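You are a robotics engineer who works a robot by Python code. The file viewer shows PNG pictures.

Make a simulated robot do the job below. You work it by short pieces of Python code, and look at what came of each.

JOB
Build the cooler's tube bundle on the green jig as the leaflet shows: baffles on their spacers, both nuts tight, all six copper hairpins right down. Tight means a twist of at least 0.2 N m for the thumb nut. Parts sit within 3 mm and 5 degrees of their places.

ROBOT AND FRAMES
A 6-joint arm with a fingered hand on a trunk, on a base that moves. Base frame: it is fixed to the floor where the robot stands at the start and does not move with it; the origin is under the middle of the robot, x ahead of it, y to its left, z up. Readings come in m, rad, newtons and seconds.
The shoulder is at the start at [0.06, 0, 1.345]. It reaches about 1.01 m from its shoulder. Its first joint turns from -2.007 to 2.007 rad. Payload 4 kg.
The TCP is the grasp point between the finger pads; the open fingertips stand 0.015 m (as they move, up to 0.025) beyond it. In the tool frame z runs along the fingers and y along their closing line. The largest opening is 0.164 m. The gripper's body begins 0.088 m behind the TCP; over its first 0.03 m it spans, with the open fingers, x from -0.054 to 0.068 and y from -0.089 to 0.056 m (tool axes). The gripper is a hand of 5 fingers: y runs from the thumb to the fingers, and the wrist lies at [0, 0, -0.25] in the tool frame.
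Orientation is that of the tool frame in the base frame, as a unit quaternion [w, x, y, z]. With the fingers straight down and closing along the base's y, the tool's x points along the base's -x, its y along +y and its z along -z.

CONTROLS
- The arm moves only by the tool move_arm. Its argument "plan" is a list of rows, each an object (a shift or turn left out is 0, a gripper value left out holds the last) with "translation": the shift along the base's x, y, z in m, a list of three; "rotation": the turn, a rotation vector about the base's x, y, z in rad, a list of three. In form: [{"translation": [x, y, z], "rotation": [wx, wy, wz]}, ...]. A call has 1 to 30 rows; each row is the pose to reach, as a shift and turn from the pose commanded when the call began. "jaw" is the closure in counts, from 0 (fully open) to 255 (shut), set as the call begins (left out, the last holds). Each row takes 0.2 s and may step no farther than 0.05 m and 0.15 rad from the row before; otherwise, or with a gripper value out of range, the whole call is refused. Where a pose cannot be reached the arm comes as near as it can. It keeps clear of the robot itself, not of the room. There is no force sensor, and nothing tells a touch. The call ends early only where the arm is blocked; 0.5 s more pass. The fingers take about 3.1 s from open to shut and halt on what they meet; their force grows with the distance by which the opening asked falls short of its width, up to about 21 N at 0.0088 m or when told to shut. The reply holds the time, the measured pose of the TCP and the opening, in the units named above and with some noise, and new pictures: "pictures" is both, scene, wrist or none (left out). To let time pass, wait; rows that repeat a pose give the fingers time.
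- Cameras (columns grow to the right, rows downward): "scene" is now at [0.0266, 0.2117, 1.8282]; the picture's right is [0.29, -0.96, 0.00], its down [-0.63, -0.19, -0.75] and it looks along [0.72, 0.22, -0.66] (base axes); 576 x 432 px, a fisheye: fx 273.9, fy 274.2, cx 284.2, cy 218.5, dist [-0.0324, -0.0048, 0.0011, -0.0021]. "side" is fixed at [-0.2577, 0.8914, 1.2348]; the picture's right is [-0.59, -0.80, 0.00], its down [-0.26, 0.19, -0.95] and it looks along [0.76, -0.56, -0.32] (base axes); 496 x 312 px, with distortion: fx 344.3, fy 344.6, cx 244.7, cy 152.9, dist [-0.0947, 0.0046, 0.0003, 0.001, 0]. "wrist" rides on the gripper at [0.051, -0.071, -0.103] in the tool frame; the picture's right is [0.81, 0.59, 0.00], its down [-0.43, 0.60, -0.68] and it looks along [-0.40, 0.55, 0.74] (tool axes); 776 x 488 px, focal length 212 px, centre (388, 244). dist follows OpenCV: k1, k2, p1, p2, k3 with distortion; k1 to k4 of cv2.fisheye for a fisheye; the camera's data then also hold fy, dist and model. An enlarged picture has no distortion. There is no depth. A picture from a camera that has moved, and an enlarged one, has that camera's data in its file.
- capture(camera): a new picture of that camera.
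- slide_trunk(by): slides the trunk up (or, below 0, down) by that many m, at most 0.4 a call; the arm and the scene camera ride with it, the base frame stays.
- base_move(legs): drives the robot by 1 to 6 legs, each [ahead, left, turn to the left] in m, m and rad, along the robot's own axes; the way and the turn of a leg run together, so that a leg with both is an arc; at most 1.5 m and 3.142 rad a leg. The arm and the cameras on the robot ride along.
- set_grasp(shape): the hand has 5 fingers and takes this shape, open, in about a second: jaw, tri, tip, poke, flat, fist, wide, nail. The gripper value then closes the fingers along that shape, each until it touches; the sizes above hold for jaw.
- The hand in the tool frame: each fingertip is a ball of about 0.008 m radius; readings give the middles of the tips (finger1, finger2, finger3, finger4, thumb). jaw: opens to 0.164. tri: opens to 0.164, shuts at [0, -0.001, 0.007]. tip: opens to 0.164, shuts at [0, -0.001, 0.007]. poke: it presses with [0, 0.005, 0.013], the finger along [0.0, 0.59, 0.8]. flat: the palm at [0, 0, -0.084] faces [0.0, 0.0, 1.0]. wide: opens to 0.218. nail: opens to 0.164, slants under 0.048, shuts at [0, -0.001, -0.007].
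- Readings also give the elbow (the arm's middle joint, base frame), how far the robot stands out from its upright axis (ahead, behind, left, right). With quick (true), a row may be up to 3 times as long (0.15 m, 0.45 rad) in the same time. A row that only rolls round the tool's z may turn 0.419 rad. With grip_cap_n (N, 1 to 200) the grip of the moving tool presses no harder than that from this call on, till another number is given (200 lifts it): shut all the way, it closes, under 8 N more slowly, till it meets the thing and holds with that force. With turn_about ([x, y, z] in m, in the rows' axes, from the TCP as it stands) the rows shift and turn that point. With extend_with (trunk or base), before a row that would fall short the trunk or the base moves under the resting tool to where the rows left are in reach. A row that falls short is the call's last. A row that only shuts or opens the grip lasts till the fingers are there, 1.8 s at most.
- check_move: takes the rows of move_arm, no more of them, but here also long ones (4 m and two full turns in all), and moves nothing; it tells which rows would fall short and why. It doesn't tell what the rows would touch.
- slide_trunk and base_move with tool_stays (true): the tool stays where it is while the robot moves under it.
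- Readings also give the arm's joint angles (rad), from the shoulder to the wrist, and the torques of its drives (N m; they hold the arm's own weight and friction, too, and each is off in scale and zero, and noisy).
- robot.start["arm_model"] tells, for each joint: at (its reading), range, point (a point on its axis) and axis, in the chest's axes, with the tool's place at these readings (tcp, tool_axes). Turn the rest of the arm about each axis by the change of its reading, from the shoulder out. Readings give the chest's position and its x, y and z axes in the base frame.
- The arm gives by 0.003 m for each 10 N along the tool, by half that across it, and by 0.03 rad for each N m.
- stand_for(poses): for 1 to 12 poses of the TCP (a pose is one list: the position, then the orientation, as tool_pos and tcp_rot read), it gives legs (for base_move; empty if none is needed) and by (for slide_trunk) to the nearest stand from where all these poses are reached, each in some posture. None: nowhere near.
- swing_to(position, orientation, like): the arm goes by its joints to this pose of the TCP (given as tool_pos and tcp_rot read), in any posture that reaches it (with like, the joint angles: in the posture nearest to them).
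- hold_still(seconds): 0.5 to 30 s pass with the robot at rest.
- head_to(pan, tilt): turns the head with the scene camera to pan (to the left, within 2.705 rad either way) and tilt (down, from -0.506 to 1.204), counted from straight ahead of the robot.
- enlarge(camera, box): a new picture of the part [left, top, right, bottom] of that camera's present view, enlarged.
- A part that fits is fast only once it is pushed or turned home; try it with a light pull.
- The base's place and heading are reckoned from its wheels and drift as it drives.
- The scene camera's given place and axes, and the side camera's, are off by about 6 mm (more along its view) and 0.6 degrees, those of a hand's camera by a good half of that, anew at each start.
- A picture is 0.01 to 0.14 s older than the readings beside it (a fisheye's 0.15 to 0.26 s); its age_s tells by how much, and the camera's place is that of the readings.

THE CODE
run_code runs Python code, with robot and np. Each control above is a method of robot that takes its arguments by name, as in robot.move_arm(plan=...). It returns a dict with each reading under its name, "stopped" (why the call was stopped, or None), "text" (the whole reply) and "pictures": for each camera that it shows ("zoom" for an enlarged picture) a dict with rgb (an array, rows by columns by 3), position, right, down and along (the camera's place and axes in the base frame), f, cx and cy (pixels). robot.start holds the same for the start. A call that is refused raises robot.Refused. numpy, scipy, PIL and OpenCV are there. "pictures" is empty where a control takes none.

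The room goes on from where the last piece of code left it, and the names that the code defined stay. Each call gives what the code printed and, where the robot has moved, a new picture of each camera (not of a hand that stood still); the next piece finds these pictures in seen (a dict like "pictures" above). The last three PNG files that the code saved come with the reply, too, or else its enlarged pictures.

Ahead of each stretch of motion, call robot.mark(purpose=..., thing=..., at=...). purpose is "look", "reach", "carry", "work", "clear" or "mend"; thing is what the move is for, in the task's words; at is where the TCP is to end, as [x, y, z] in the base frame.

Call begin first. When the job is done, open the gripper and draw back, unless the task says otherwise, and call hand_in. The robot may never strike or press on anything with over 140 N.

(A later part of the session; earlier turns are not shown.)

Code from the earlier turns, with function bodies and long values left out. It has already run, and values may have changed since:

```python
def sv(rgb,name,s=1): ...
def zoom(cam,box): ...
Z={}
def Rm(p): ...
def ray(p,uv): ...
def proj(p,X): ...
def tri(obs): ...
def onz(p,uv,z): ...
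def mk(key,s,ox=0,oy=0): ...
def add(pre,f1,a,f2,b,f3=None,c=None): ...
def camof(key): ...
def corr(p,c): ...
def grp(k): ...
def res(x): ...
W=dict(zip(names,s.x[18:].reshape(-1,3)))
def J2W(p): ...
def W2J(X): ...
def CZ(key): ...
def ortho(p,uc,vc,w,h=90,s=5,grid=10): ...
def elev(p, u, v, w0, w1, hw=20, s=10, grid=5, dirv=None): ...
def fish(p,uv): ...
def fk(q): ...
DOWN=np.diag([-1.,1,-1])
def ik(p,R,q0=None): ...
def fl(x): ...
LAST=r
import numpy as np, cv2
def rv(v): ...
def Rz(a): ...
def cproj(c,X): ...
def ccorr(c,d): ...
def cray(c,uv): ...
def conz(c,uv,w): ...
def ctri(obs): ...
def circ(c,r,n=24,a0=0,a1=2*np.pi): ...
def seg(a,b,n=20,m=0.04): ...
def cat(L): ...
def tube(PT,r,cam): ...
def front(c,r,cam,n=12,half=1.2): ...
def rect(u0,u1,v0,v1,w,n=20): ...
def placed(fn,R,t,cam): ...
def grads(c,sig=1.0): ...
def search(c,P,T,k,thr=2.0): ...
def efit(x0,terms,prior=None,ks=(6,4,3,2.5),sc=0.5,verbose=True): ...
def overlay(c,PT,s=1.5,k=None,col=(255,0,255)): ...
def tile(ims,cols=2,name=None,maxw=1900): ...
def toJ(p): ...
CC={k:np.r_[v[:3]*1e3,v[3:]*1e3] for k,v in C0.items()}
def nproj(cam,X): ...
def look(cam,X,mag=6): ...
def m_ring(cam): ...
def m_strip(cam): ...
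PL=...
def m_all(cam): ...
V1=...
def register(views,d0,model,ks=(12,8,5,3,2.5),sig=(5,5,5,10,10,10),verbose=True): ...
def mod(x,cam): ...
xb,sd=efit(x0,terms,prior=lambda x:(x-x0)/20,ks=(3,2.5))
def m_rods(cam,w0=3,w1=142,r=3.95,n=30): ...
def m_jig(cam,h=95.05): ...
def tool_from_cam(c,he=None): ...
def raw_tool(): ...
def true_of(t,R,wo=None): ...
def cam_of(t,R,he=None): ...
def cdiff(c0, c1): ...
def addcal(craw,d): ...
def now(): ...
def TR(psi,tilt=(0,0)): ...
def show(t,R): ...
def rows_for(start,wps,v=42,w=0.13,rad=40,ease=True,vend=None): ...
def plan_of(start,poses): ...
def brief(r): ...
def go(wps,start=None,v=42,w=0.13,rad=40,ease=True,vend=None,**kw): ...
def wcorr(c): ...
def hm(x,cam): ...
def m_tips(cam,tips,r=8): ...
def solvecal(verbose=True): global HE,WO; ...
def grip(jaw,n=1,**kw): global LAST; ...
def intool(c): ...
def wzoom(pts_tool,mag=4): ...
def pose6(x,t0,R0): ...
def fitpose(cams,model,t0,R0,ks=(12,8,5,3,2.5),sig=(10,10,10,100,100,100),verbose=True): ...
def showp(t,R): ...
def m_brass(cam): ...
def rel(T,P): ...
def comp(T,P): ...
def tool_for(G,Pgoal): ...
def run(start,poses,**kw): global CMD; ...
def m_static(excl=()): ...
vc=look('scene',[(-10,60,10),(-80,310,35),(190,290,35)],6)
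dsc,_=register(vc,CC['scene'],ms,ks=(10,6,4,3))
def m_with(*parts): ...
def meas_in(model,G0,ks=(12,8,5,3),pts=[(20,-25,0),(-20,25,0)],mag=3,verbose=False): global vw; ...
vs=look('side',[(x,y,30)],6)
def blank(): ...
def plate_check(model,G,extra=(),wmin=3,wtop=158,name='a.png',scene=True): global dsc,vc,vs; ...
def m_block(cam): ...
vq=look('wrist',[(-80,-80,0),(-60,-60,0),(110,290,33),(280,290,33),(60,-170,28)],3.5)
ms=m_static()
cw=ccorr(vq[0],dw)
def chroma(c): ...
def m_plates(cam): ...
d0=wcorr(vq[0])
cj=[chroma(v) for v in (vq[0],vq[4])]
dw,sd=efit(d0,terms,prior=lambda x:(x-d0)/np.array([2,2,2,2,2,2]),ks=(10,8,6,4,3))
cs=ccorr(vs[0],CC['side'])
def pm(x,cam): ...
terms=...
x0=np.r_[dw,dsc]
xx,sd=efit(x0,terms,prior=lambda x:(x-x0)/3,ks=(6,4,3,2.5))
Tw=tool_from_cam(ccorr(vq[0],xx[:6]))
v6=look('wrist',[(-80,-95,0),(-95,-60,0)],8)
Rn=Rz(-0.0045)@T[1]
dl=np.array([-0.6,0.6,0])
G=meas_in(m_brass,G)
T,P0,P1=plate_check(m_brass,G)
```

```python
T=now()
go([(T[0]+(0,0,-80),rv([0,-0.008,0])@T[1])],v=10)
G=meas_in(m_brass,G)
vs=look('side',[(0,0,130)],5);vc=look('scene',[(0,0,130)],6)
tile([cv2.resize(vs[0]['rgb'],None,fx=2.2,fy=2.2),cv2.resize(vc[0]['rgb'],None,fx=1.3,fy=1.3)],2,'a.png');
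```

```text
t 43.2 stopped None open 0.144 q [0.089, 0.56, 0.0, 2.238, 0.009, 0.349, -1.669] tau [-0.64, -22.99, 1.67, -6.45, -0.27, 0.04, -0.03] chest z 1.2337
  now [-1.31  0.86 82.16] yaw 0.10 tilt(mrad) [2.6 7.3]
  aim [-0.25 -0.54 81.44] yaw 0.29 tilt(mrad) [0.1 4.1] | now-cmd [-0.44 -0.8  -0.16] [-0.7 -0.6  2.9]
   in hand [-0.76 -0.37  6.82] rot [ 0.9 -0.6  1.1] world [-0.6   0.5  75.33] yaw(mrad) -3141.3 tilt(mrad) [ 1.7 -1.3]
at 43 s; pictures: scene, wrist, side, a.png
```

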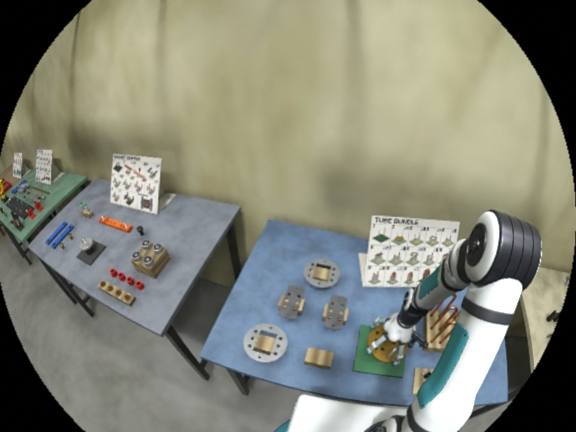

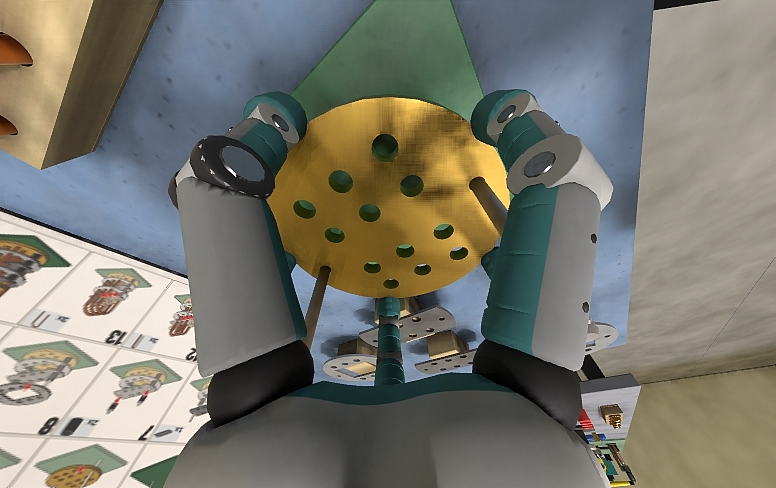

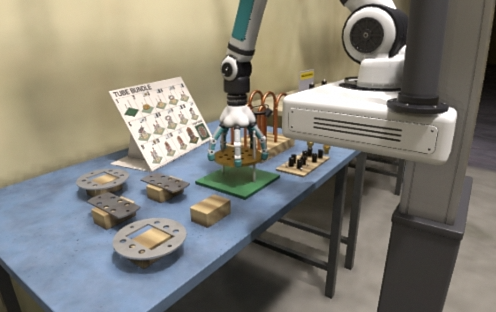

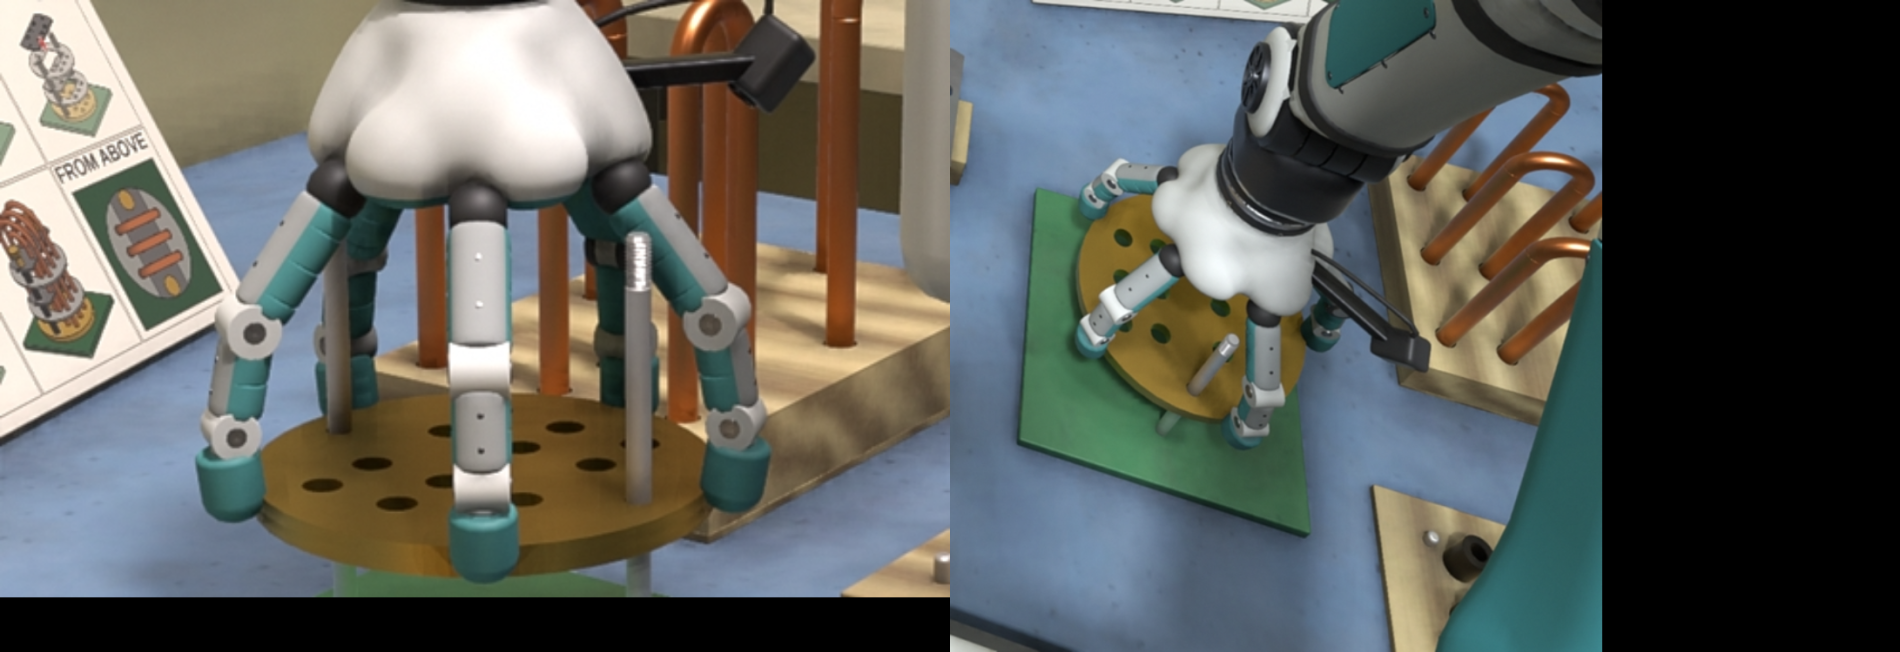

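```python
T=now()
go([(T[0]+(0.3,-0.3,-63.5),T[1])],v=8)
G=meas_in(m_brass,G)
robot.mark(purpose='clear',thing='brass tube sheet',at=fl(J2W((0,0,190))))
grip(0)
G=meas_in(m_brass,G)
# spacer positions from the stored, registered views
SPN=list('ABCDEFGH');SP={k:W2J(W[f'sp_{i}'])-(0,0,0.5) for i,k in enumerate(SPN)}
def m_sp(cam,R=9.35,r=4.5): return cat([circ((0,0,0),R,28),circ((0,0,0),r,16),tube(seg((0,0,-2),(0,0,-29),8),R,cam)])
cams=[ccorr(toJ(Z['w1']),xb[6:12]),ccorr(toJ(Z['r1']),xb[0:6]),ccorr(toJ(Z['s1']),xb[12:18]),ccorr(V1['scene'][3],xb[18:24]),ccorr(V1['wrist'][2],xb[24:30])]
def spm(x,cam): return cat([placed(lambda c:m_sp(c,x[17],x[18]),np.eye(3),np.array([x[2*i],x[2*i+1],x[16]]),cam) for i in range(8)])
x0=np.r_[np.concatenate([SP[k][:2] for k in SPN]),25.8,9.35,4.5]
xs,sd=efit(x0,[((lambda x,c=c:c),spm) for c in cams],prior=lambda x:(x-x0)/5,ks=(6,4,3));print(xs[:16].reshape(8,2),xs[16:])
tile([overlay(c,spm(xs,c['t']),1.1,k=2.5) for c in (cams[0],cams[4],cams[2],cams[3])],2,'a.png');
```

```text
t 45.9 stopped None open 0.0582 q [0.091, 0.73, 0.0, 2.176, 0.005, 0.25, -1.667] tau [-1.06, -12.44, 1.87, -3.14, -0.16, -1.39, -0.05] chest z 1.2332
  now [-0.97  0.22 26.77] yaw 0.20 tilt(mrad) [ 1.3 11.2]
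  aim [-1.01  0.56 18.66] yaw 0.10 tilt(mrad) [2.6 7.3] | now-cmd [-0.41 -1.14  7.95] [-2.   3.3  4.7]
   in hand [-1.06 -0.03  7.  ] rot [ -1.  -15.9   3.6] world [ 0.01  0.2  19.76] yaw(mrad) 3140.0 tilt(mrad) [  1.4 -13.3]
t 51.1 stopped None open 0.1551 q [0.075, 0.726, 0.0, 2.183, -0.03, 0.232, -1.611] tau [12.17, -11.25, 1.5, -1.65, -2.05, -0.25, -0.11] chest z 1.2341
  tips [[86.3, -28.5, 5.7], [52.9, 72.8, 6.2], [-53.4, 73.3, 6.5], [-85.2, -28.2, 5.8], [0.1, -55.6, 8.0]] r [90.9 90.  90.7 89.7 55.6]
   in hand [-1.86 -0.93  7.46] rot [42.2 43.1 -9.9] world [ 2.43  5.94 18.55] yaw(mrad) -3140.5 tilt(mrad) [-51.6  18.1]
 fit: [(444, 476, 0.21), (414, 436, 0.21), (321, 389, 0.27), (259, 346, 0.5), (111, 180, 0.81)]
[[ -83.9551 -186.6048]
 [ -75.2047 -220.0598]
 [ -89.8293 -276.2229]
 [ -90.1662 -315.7804]
 [-115.6905 -184.8997]
 [-110.3441 -223.6729]
 [-130.2683 -270.2722]
 [-130.2732 -320.3597]] [26.4767  9.1934  4.8472]
at 53 s; pictures: scene, wrist, side, a.png
```

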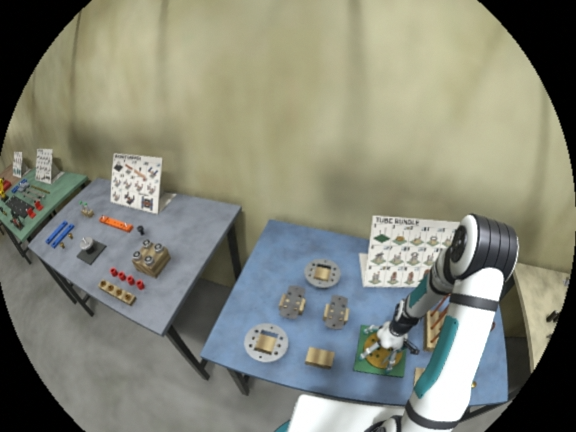

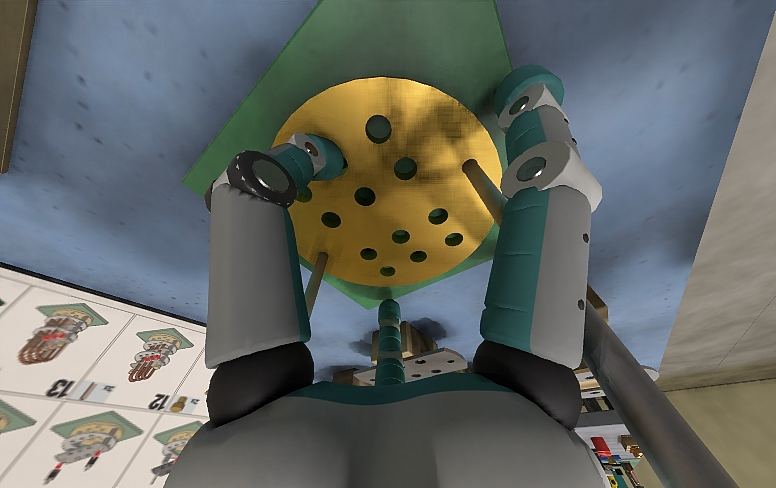

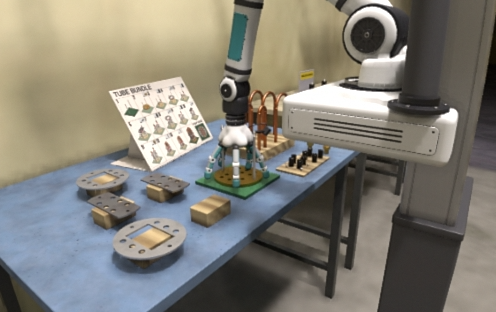

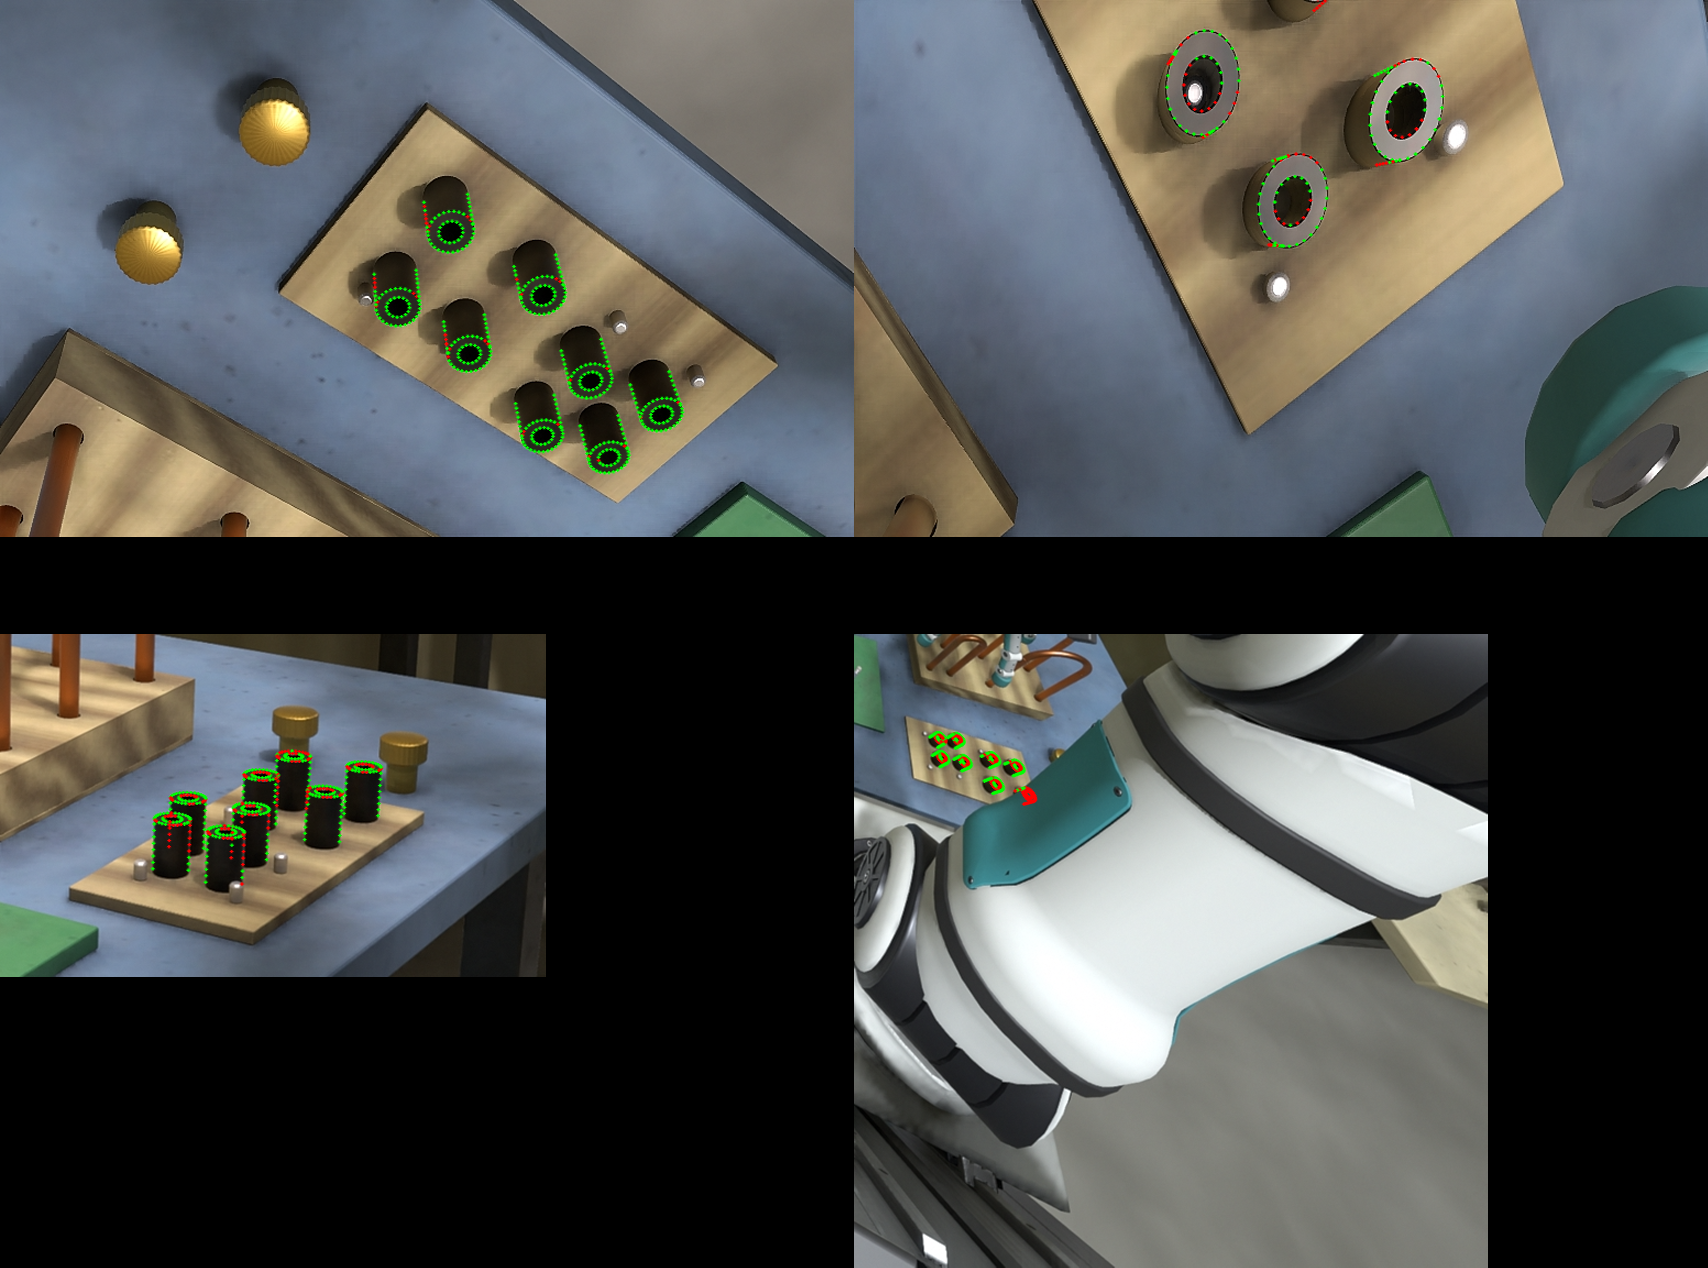

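```python
for i,k in enumerate(SPN): SP[k]=np.array([xs[2*i],xs[2*i+1],26.5])
robot.mark(purpose='mend',thing='thumb caught in a hole of the tube sheet',at=fl(J2W((0,0,50))))
T=now();print(show(*T))
run(T,[(T[0]+(0,0,z),T[1]) for z in (3,7,11,15,20,26,32)])
print(np.round(np.array(LAST['fingertips'])*1e3))
Pb=(np.array([0,0,10.75]),np.eye(3))
vs=look('side',[(0,0,40)],5);Pq=fitpose([ccorr(vs[0],CC['side'])],m_brass,*Pb,ks=(5,3),sig=(.3,.3,3,10,10,10));print(showp(*Pq))
sv(vs[0]['rgb'],'a.png',2)
```

```text
[ 0.55  6.88 25.94] yaw -0.24 tilt(mrad) [-10.3  -0.5]
t 55.6 stopped None open 0.1633 q [0.089, 0.649, 0.0, 2.215, 0.002, 0.279, -1.66] tau [-0.63, -18.17, 1.71, -3.81, -0.16, 0.16, -0.04] chest z 1.2335
  now [-0.8   0.31 51.16] yaw -0.10 tilt(mrad) [-0.6  2.6]
  aim [ 0.55  6.88 57.94] yaw -0.24 tilt(mrad) [-10.3  -0.5] | now-cmd [-0.24 -1.04  0.35] [-3.9 -5.3 -0.5]
[[ 86. -28.   7.]
 [ 53.  73.   6.]
 [-53.  73.   6.]
 [-85. -28.   7.]
 [  0. -90.   7.]]
 fit: [(211, 220, 0.26)]
  sd [0.1803 0.2307 0.1244 0.8842 0.947  1.9389]
[-0.03 -0.03 10.77] yaw(mrad) -0.4 tilt(mrad) [-0.5 -0.7]
at 56 s; pictures: scene, wrist, side, a.png
```

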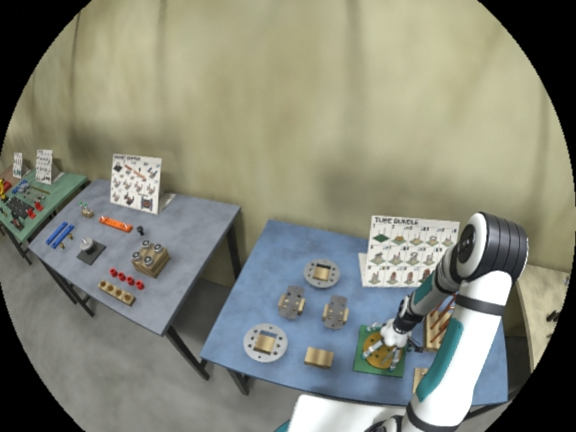

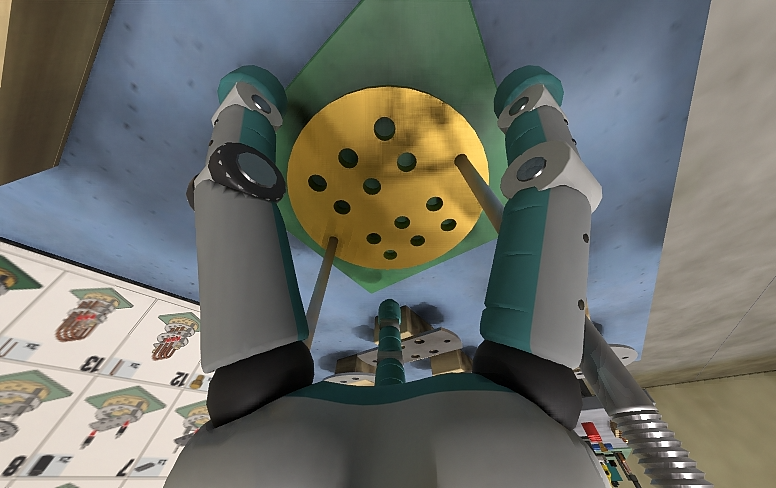

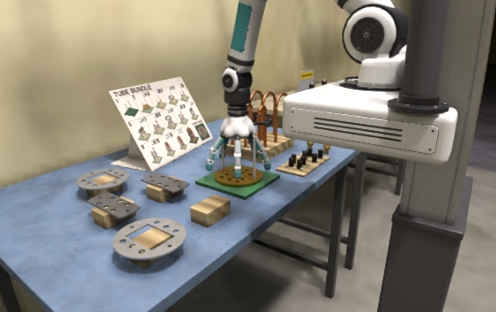

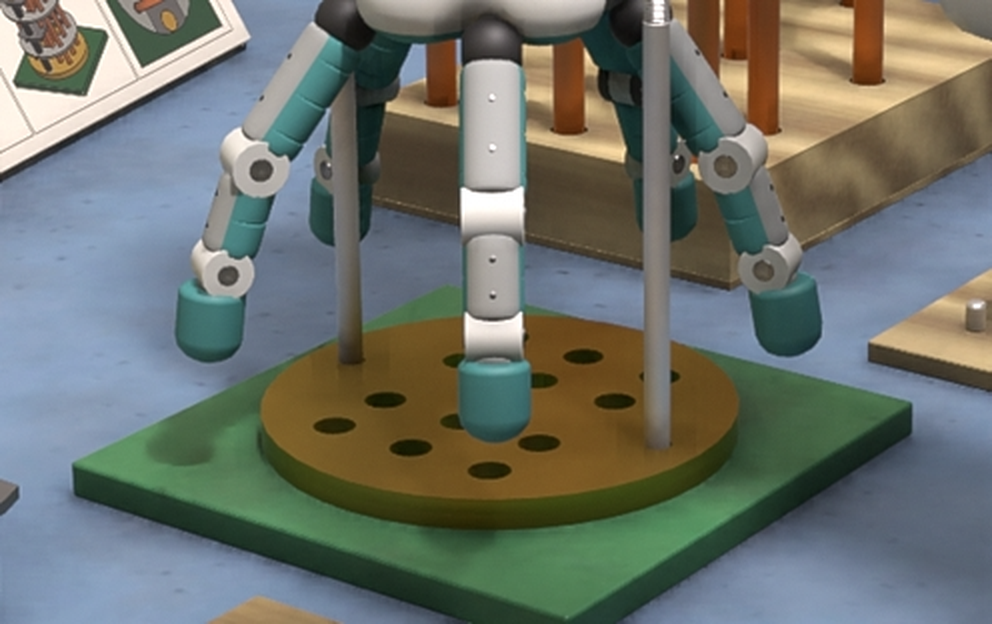

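```python
STACK=[(m_brass,Pq)]
def m_world(cam): return cat([m_rods(cam,WTOP+2)]+[placed(PL[k][0],np.eye(3),np.array(PL[k][1],float),cam) for k in PL]+[placed(mm,P_[1],P_[0],cam) for mm,P_ in STACK[-1:]])
WTOP=10.75
STACK=[(m_brass,(np.array([0,0,10.75]),np.eye(3)))]
vw=look('wrist',[(-20,-25,10),(20,25,10),(60,0,60),(-60,0,40)],3.5)
dw,sd=register(vw,wcorr(vw[0]),m_world,ks=(10,6,4,3));print(dw,wcorr(vw[0]),sd);addcal(vw[0],dw);solvecal()
Pq=fitpose([ccorr(v,dw) for v in vw[:2]],m_brass,*STACK[0][1],ks=(4,3));print(showp(*Pq))
def jaw_for(r): return int(round(255*(1-(2*(r-8.1))/164)))
h=SP['H'];robot.mark(purpose='reach',thing='spacer 1',at=fl(J2W(h+(0,0,1))))
go([((0,0,205),TR(0)),((-60,-150,190),TR(-4)),((h[0],h[1],110),TR(-11)),((h[0],h[1],52),TR(-11))],v=42,rad=40,jaw=jaw_for(23))
f=np.array(LAST['fingertips'])*1e3;print(f,np.hypot(f[:,0],f[:,1]))
def m_sps(cam): return cat([placed(lambda c:m_sp(c,9.25,4.8),np.eye(3),SP[k],cam) for k in SP])
vw=look('wrist',[h,SP['D'],SP['C'],SP['F']],4)
tile([overlay(ccorr(v,wcorr(v)),m_sps(v['t']),1.2) for v in vw],2,'a.png');
```

```text
fit: [(212, 218, 0.12), (231, 257, 0.14), (136, 175, 0.22), (182, 184, 0.11)]
[ 1.0585  2.198   3.05    7.0679  8.3198 -6.2397] [ 1.0273  1.8211  2.9282  7.1846  5.8943 -6.8912] [0.0389 0.0386 0.0179 0.2042 0.2257 0.1536]
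HE [-1.4351 -2.2289 -0.6873  7.1485  1.3442 -1.2521] WO [0.7146 6.2982 0.1102 7.4604]
[[ 0.02 -0.   -0.06 -0.17 -0.76 -0.52]
 [-0.12  0.25  0.02  0.49  0.01 -0.77]
 [-0.1  -0.43  0.25  0.36 -0.57 -0.  ]
 [ 0.02  0.29  0.08 -0.1   1.95  0.52]]
 fit: [(185, 188, 0.12), (202, 202, 0.1)]
  sd [0.0118 0.0132 0.0255 0.4871 0.5066 0.2567]
[ 0.01 -0.02 10.76] yaw(mrad) -0.2 tilt(mrad) [0.4 0.9]
t 60.1 stopped None open 0.0284 q [0.935, 0.709, 0.0, 2.065, 0.007, 0.372, -2.321] tau [-0.59, -19.9, 1.76, -4.14, -0.33, -0.05, -0.03] chest z 1.2347
  now [-130.55 -320.31   52.47] yaw -11.01 tilt(mrad) [5.4 1.9]
  aim [-130.27 -320.36   52.  ] yaw -11.00 tilt(mrad) [0. 0.] | now-cmd [-0.53 -0.93  0.86] [ 0.6 -2.5 -0.5]
[[ 21.4  -7.    7.9]
 [ 12.5  18.4   7.1]
 [-13.   17.5   7.2]
 [-20.9  -7.4   7.4]
 [ -0.4 -23.3   6.9]] [22.5158 22.2443 21.8002 22.1714 23.3034]
at 60 s; pictures: scene, wrist, side, a.png
```

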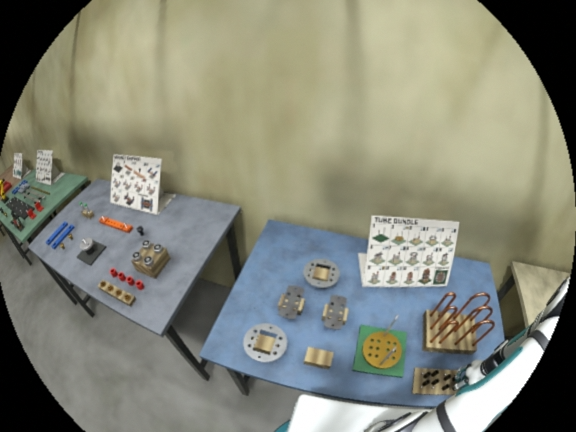

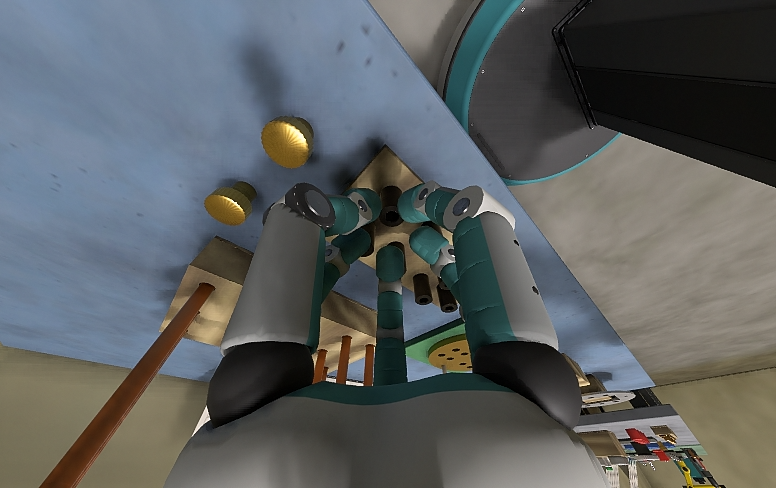

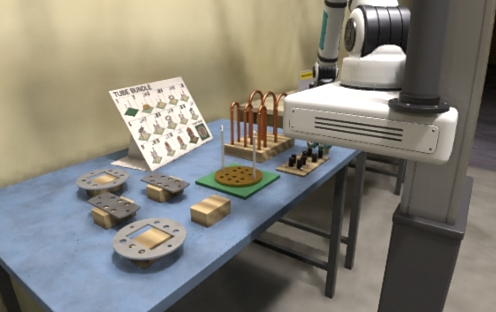

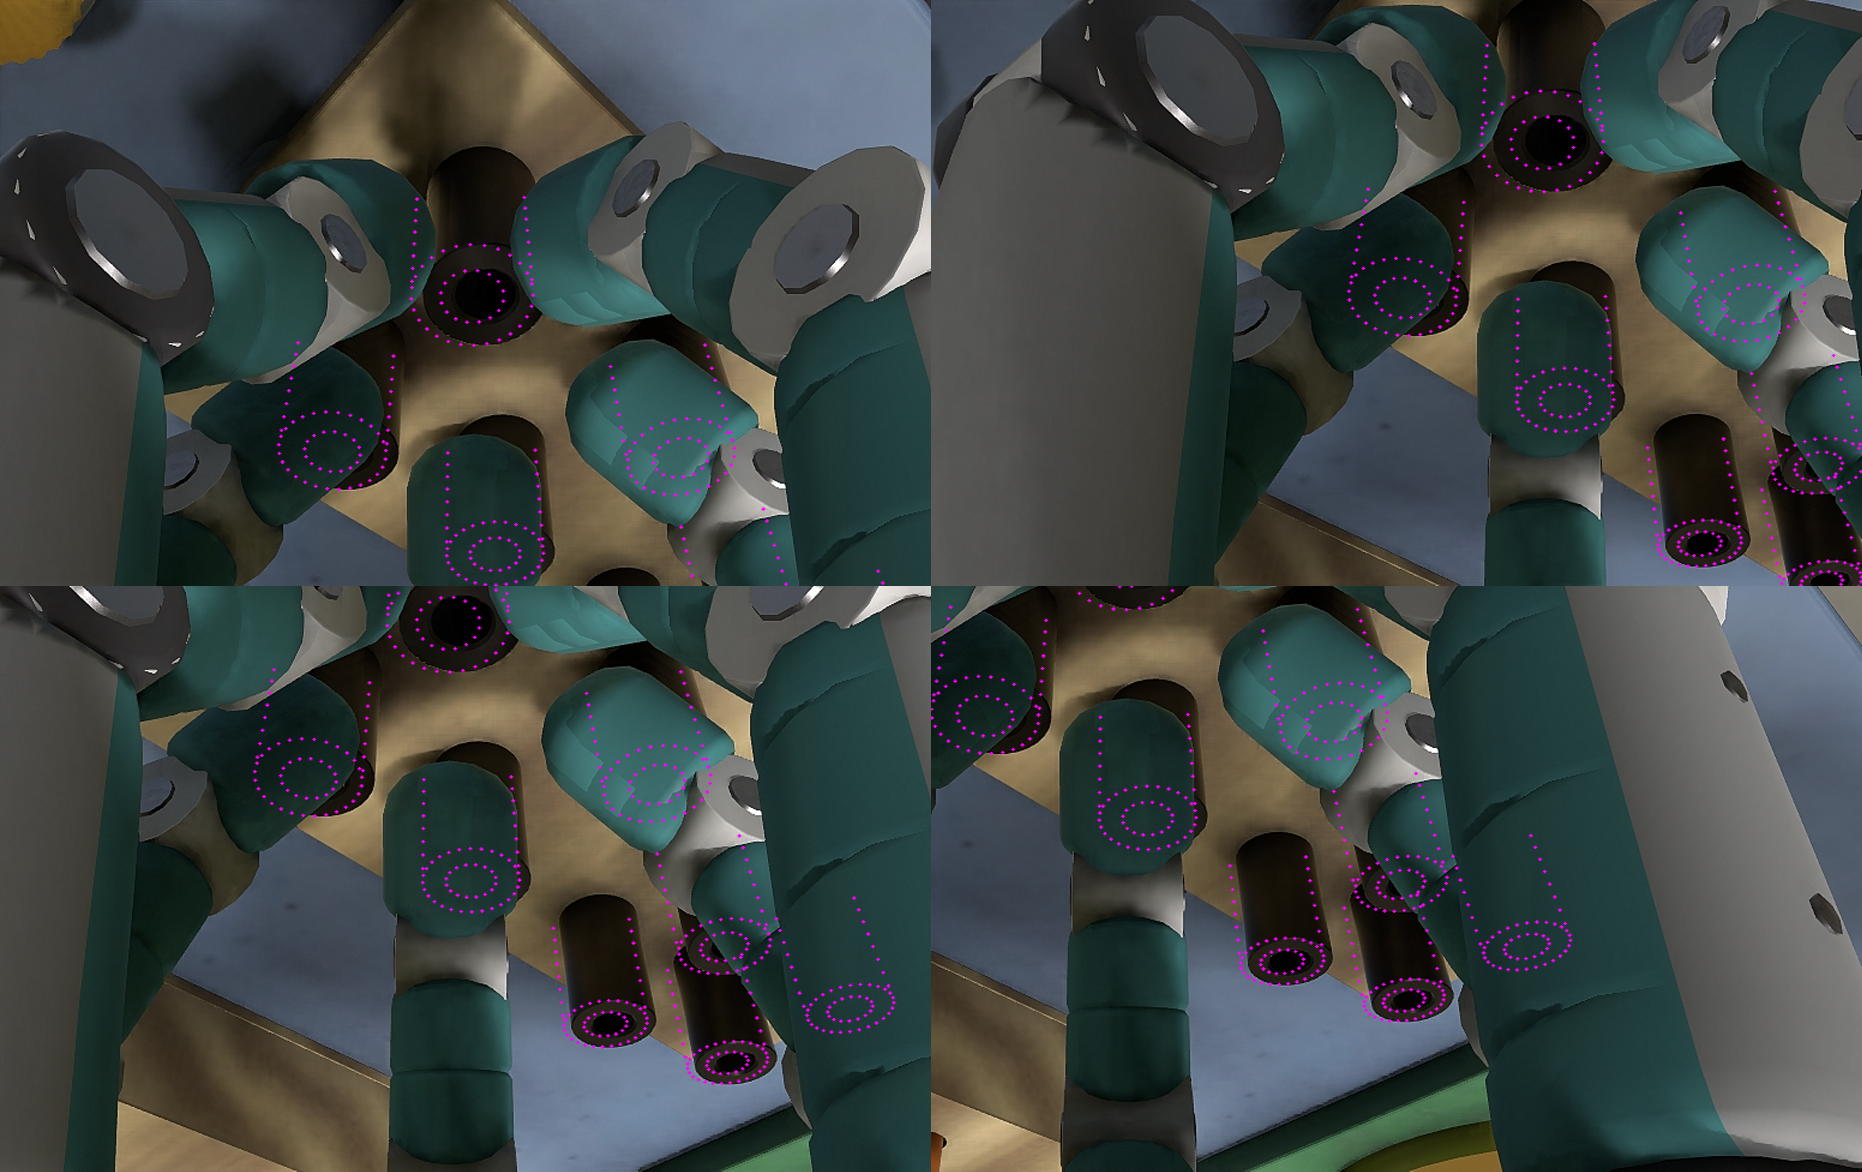

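```python
def boost(c):
    q=dict(c);q['rgb']=(np.sqrt(np.asarray(c['rgb'],np.float32)/255)*255).astype(np.float32);q['g']={};return q
def shifted(c,s):
    q=dict(c);q['t']=c['t']+np.asarray(s);return q
def fix_on_spacer(k,name='a.png'):
    """true tool pose, from the target spacer (and its visible neighbours)"""
    v=look('wrist',[SP[k]-(0,0,5)],4)[0];c=boost(ccorr(v,wcorr(v)))
    mod=lambda x,cam:cat([placed(lambda c:cat([circ((0,0,0),9.25,40),circ((0,0,0),4.7,30),front((0,0,-30),9.25,c,14,0.9)]),np.eye(3),SP[k],cam)])
    best=None
    for s0 in [(0,0),(1.2,0),(-1.2,0),(0,1.2),(0,-1.2)]:
        x,sd=efit([*s0,0],[((lambda x:shifted(c,x)),mod)],prior=lambda x:x/np.array([3,3,.3]),ks=(10,6,4,3),verbose=False)
        P_,T_=mod(x,c['t']+x);q,n,ok,w=search(shifted(c,x),P_,T_,3);sc=(ok&(np.abs(((cproj(shifted(c,x),P_)-q)*n).sum(1))<1.2)).sum()
        if best is None or sc>best[0]: best=(sc,x)
    sc,x=best;print(' spacer fix',k,sc,x)
    im=overlay(shifted(ccorr(v,wcorr(v)),x),mod(x,c['t']+x),0.8)
    T=now();return (T[0]+x,T[1]),sc,im
st,sc,im=fix_on_spacer('H');print(show(*st));assert sc>35
go([((h[0],h[1],40),TR(-11)),((h[0],h[1],26),TR(-11))],start=st,v=12,rad=4)
grip(255,grip_cap_n=10)
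assert 0.012<LAST['gripper_width']<0.022
vw=wzoom([(0,0,15)],5)
tile([im,cv2.resize(vw[0]['rgb'],None,fx=1.2,fy=1.2)],2,'a.png');
```

```text
spacer fix H 57 [ 1.5872 -1.1992 -0.1403]
[-128.96 -321.51   52.33] yaw -11.01 tilt(mrad) [5.4 1.9]
t 61.2 stopped None open 0.0284 q [0.939, 0.773, 0.0, 2.047, -0.002, 0.318, -2.316] tau [-0.1, -20.7, 1.49, -3.91, -0.14, -0.04, -0.09] chest z 1.2348
  now [-132.57 -321.65   24.86] yaw -11.05 tilt(mrad) [-2.  -0.1]
  aim [-130.27 -320.36   26.  ] yaw -11.00 tilt(mrad) [0. 0.] | now-cmd [-1.23 -3.42 -0.42] [-1.3 -2.6 -1.3]
t 62.7 stopped None open 0.0136 q [0.937, 0.775, 0.0, 2.049, 0.0, 0.316, -2.314] tau [0.27, -21.13, 1.8, -3.56, -0.17, 0.02, -0.09] chest z 1.2347
  tips [[14.7, -5.2, 5.8], [9.0, 10.7, 6.8], [-9.1, 11.4, 7.3], [-13.6, -3.6, 7.7], [-0.2, -14.3, 6.0]] r [15.6 14.  14.6 14.1 14.3]
at 63 s; pictures: scene, wrist, side, a.png
```

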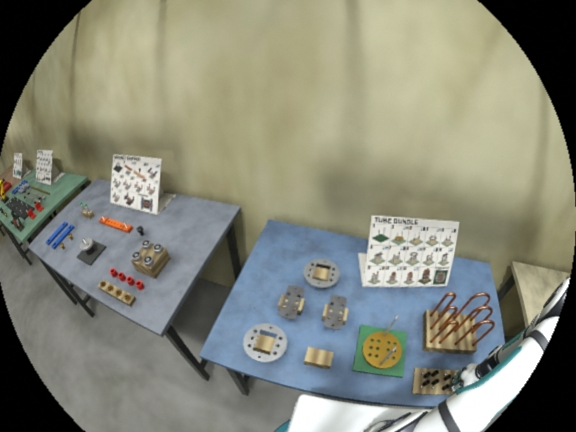

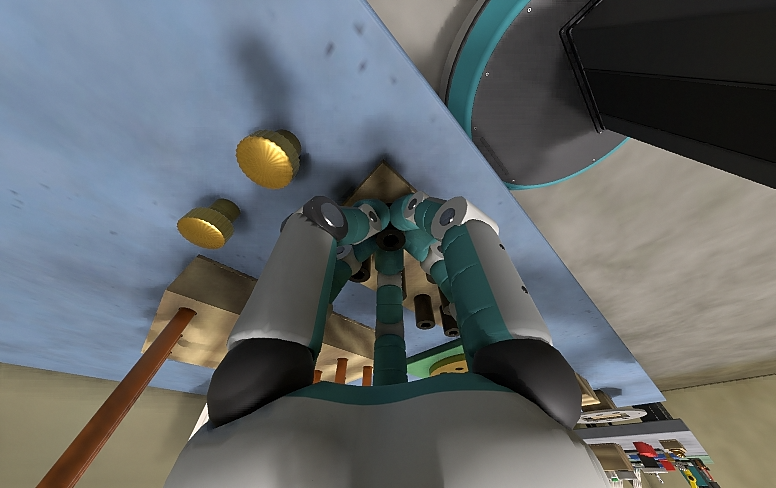

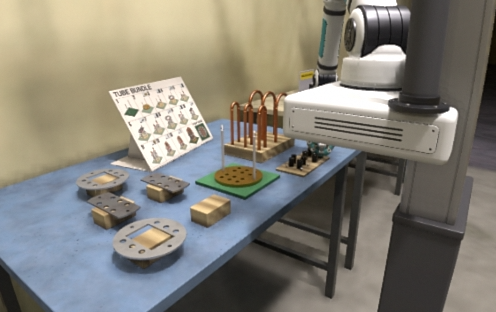

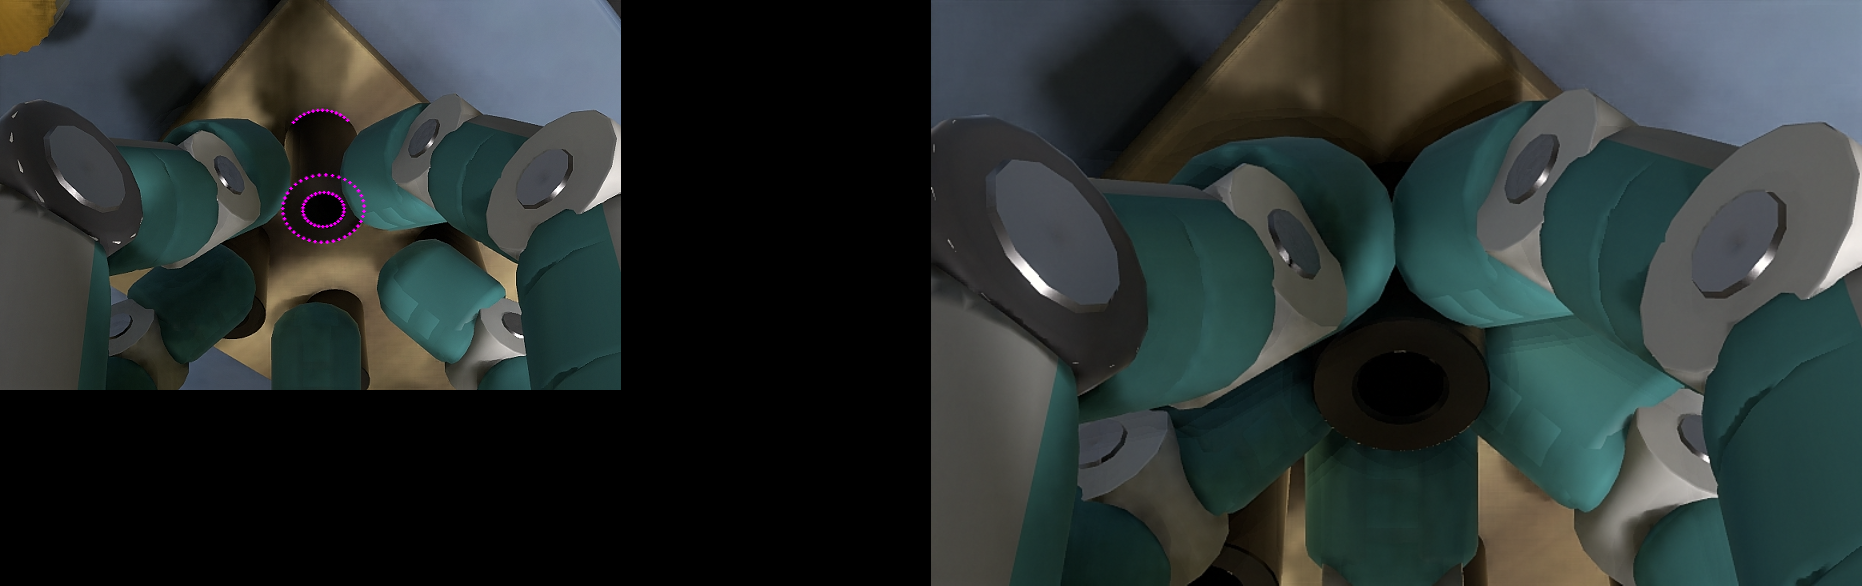

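```python
def m_sptop(cam): return cat([circ((0,0,0),9.3,48),circ((0,0,0),4.95,32)])
def m_splow(cam): return cat([tube(seg((0,0,-19),(0,0,-29.3),10),9.35,cam),front((0,0,-30),9.2,cam,16,1.1)])
def sp_inhand(G0=None):
    global vsp
    vsp=wzoom([(0,0,0)],6)[0];c=boost(intool(vsp))
    G0=(np.array([0,0,-1.]),DOWN.copy()) if G0 is None else G0
    def mf(x,cam):
        t,R=pose6(np.r_[x[:5],0],*G0);return placed(lambda c:cat([circ((0,0,0),9.3,48),circ((0,0,0),x[5],32)]),R,t,cam)
    best=None
    for s0 in [(0,0,0),(0,0,1.2),(0,0,-1.2),(.7,.5,0),(-.7,-.5,0)]:
        x,sd=efit([*s0,0,0,4.95],[((lambda x:c),mf)],prior=lambda x:(x-[0,0,0,0,0,4.95])/np.array([3,3,3,30,30,.3]),ks=(16,10,6,4,3),verbose=False)
        P_,T_=mf(x,c['t']);q,n,ok,w=search(c,P_,T_,3);sc=(ok&(np.abs(((cproj(c,P_)-q)*n).sum(1))<1)).sum()
        if best is None or sc>best[0]: best=(sc,x,sd)
    sc,x,sd=best;print(' spacer in hand',sc,x,sd);im=overlay(dict(c,rgb=c['rgb'].astype(np.uint8)),mf(x,c['t']),0.9,k=3)
    return pose6(np.r_[x[:5],0],*G0),im
Gs,im0=sp_inhand()
T=now();RODTOP=160.6
robot.mark(purpose='carry',thing='spacer 1 onto the far rod',at=fl(J2W((60,0,85))))
go([(T[0]+(0,0,45),TR(-11)),((-100,-230,175),TR(-11)),((60,0,228),TR(-11)),((60,0,195),TR(-11))],v=40,rad=35,vend=[.6,.3,.15])
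assert 0.012<LAST['gripper_width']<0.022
Gs,im1=sp_inhand()
vq=look('wrist',[(60,0,120),(-20,-25,10),(-60,0,100),(110,280,30)],4)
dw,sd=register(vq,wcorr(vq[0]),m_world,ks=(10,6,4,3));print(dw,wcorr(vq[0]),sd)
Tw=tool_from_cam(ccorr(vq[0],dw));print(show(*Tw));Ps=comp(Tw,Gs);print('spacer top',showp(*Ps),'bottom',Ps[0]+Ps[1]@[0,0,-30])
vs=look('side',[(60,0,170)],6);cs=ccorr(vs[0],CC['side'])
tile([im1,overlay(ccorr(vq[0],dw),m_world(Tw[0]),0.9,k=3),overlay(cs,cat([placed(m_splow,Ps[1],Ps[0],cs['t']),m_rods(cs['t'])]),4)[300:900,600:1400],im0],2,'a.png');
```

```text
spacer in hand 58 [ 0.9676 -0.5524 -0.9773 32.6549 -5.9247  5.2278] [0.107  0.1543 0.2123 3.9294 4.8968 0.0207]
t 66.9 stopped None open 0.0138 q [0.079, 0.379, 0.0, 2.075, 0.003, 0.682, -1.459] tau [0.03, -18.11, 1.7, -7.04, -0.19, -0.02, -0.08] chest z 1.2337
  now [ 62.27  -0.06 197.62] yaw -10.93 tilt(mrad) [ 1. -3.]
  aim [ 60.   0. 195.] yaw -11.00 tilt(mrad) [0. 0.] | now-cmd [ 0.86 -1.87  1.67] [-0.5 -5.3  0.1]
 spacer in hand 66 [ 1.5754 -1.5077 -2.2064 24.3175 -0.5573  4.4606] [0.0887 0.1258 0.1747 3.8883 4.2204 0.0214]
 fit: [(144, 154, 0.47), (234, 244, 0.36), (156, 165, 0.34), (206, 237, 0.29)]
[ 3.0312  1.175   3.0979  6.3157  7.7948 -4.0677] [ 2.3513  1.6284  2.728   7.1388  6.394  -6.7436] [0.0758 0.0606 0.0343 0.123  0.2191 0.1889]
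[ 61.68   0.59 197.12] yaw -10.99 tilt(mrad) [ 3.6 -1.7]
spacer top [ 59.84  -0.6  200.32] yaw(mrad) -191.9 tilt(mrad) [-20.4   2.4] bottom [ 59.7653  -1.2137 170.3266]
<string>:32: RuntimeWarning: invalid value encountered in sqrt
at 67 s; pictures: scene, wrist, side, a.png
```

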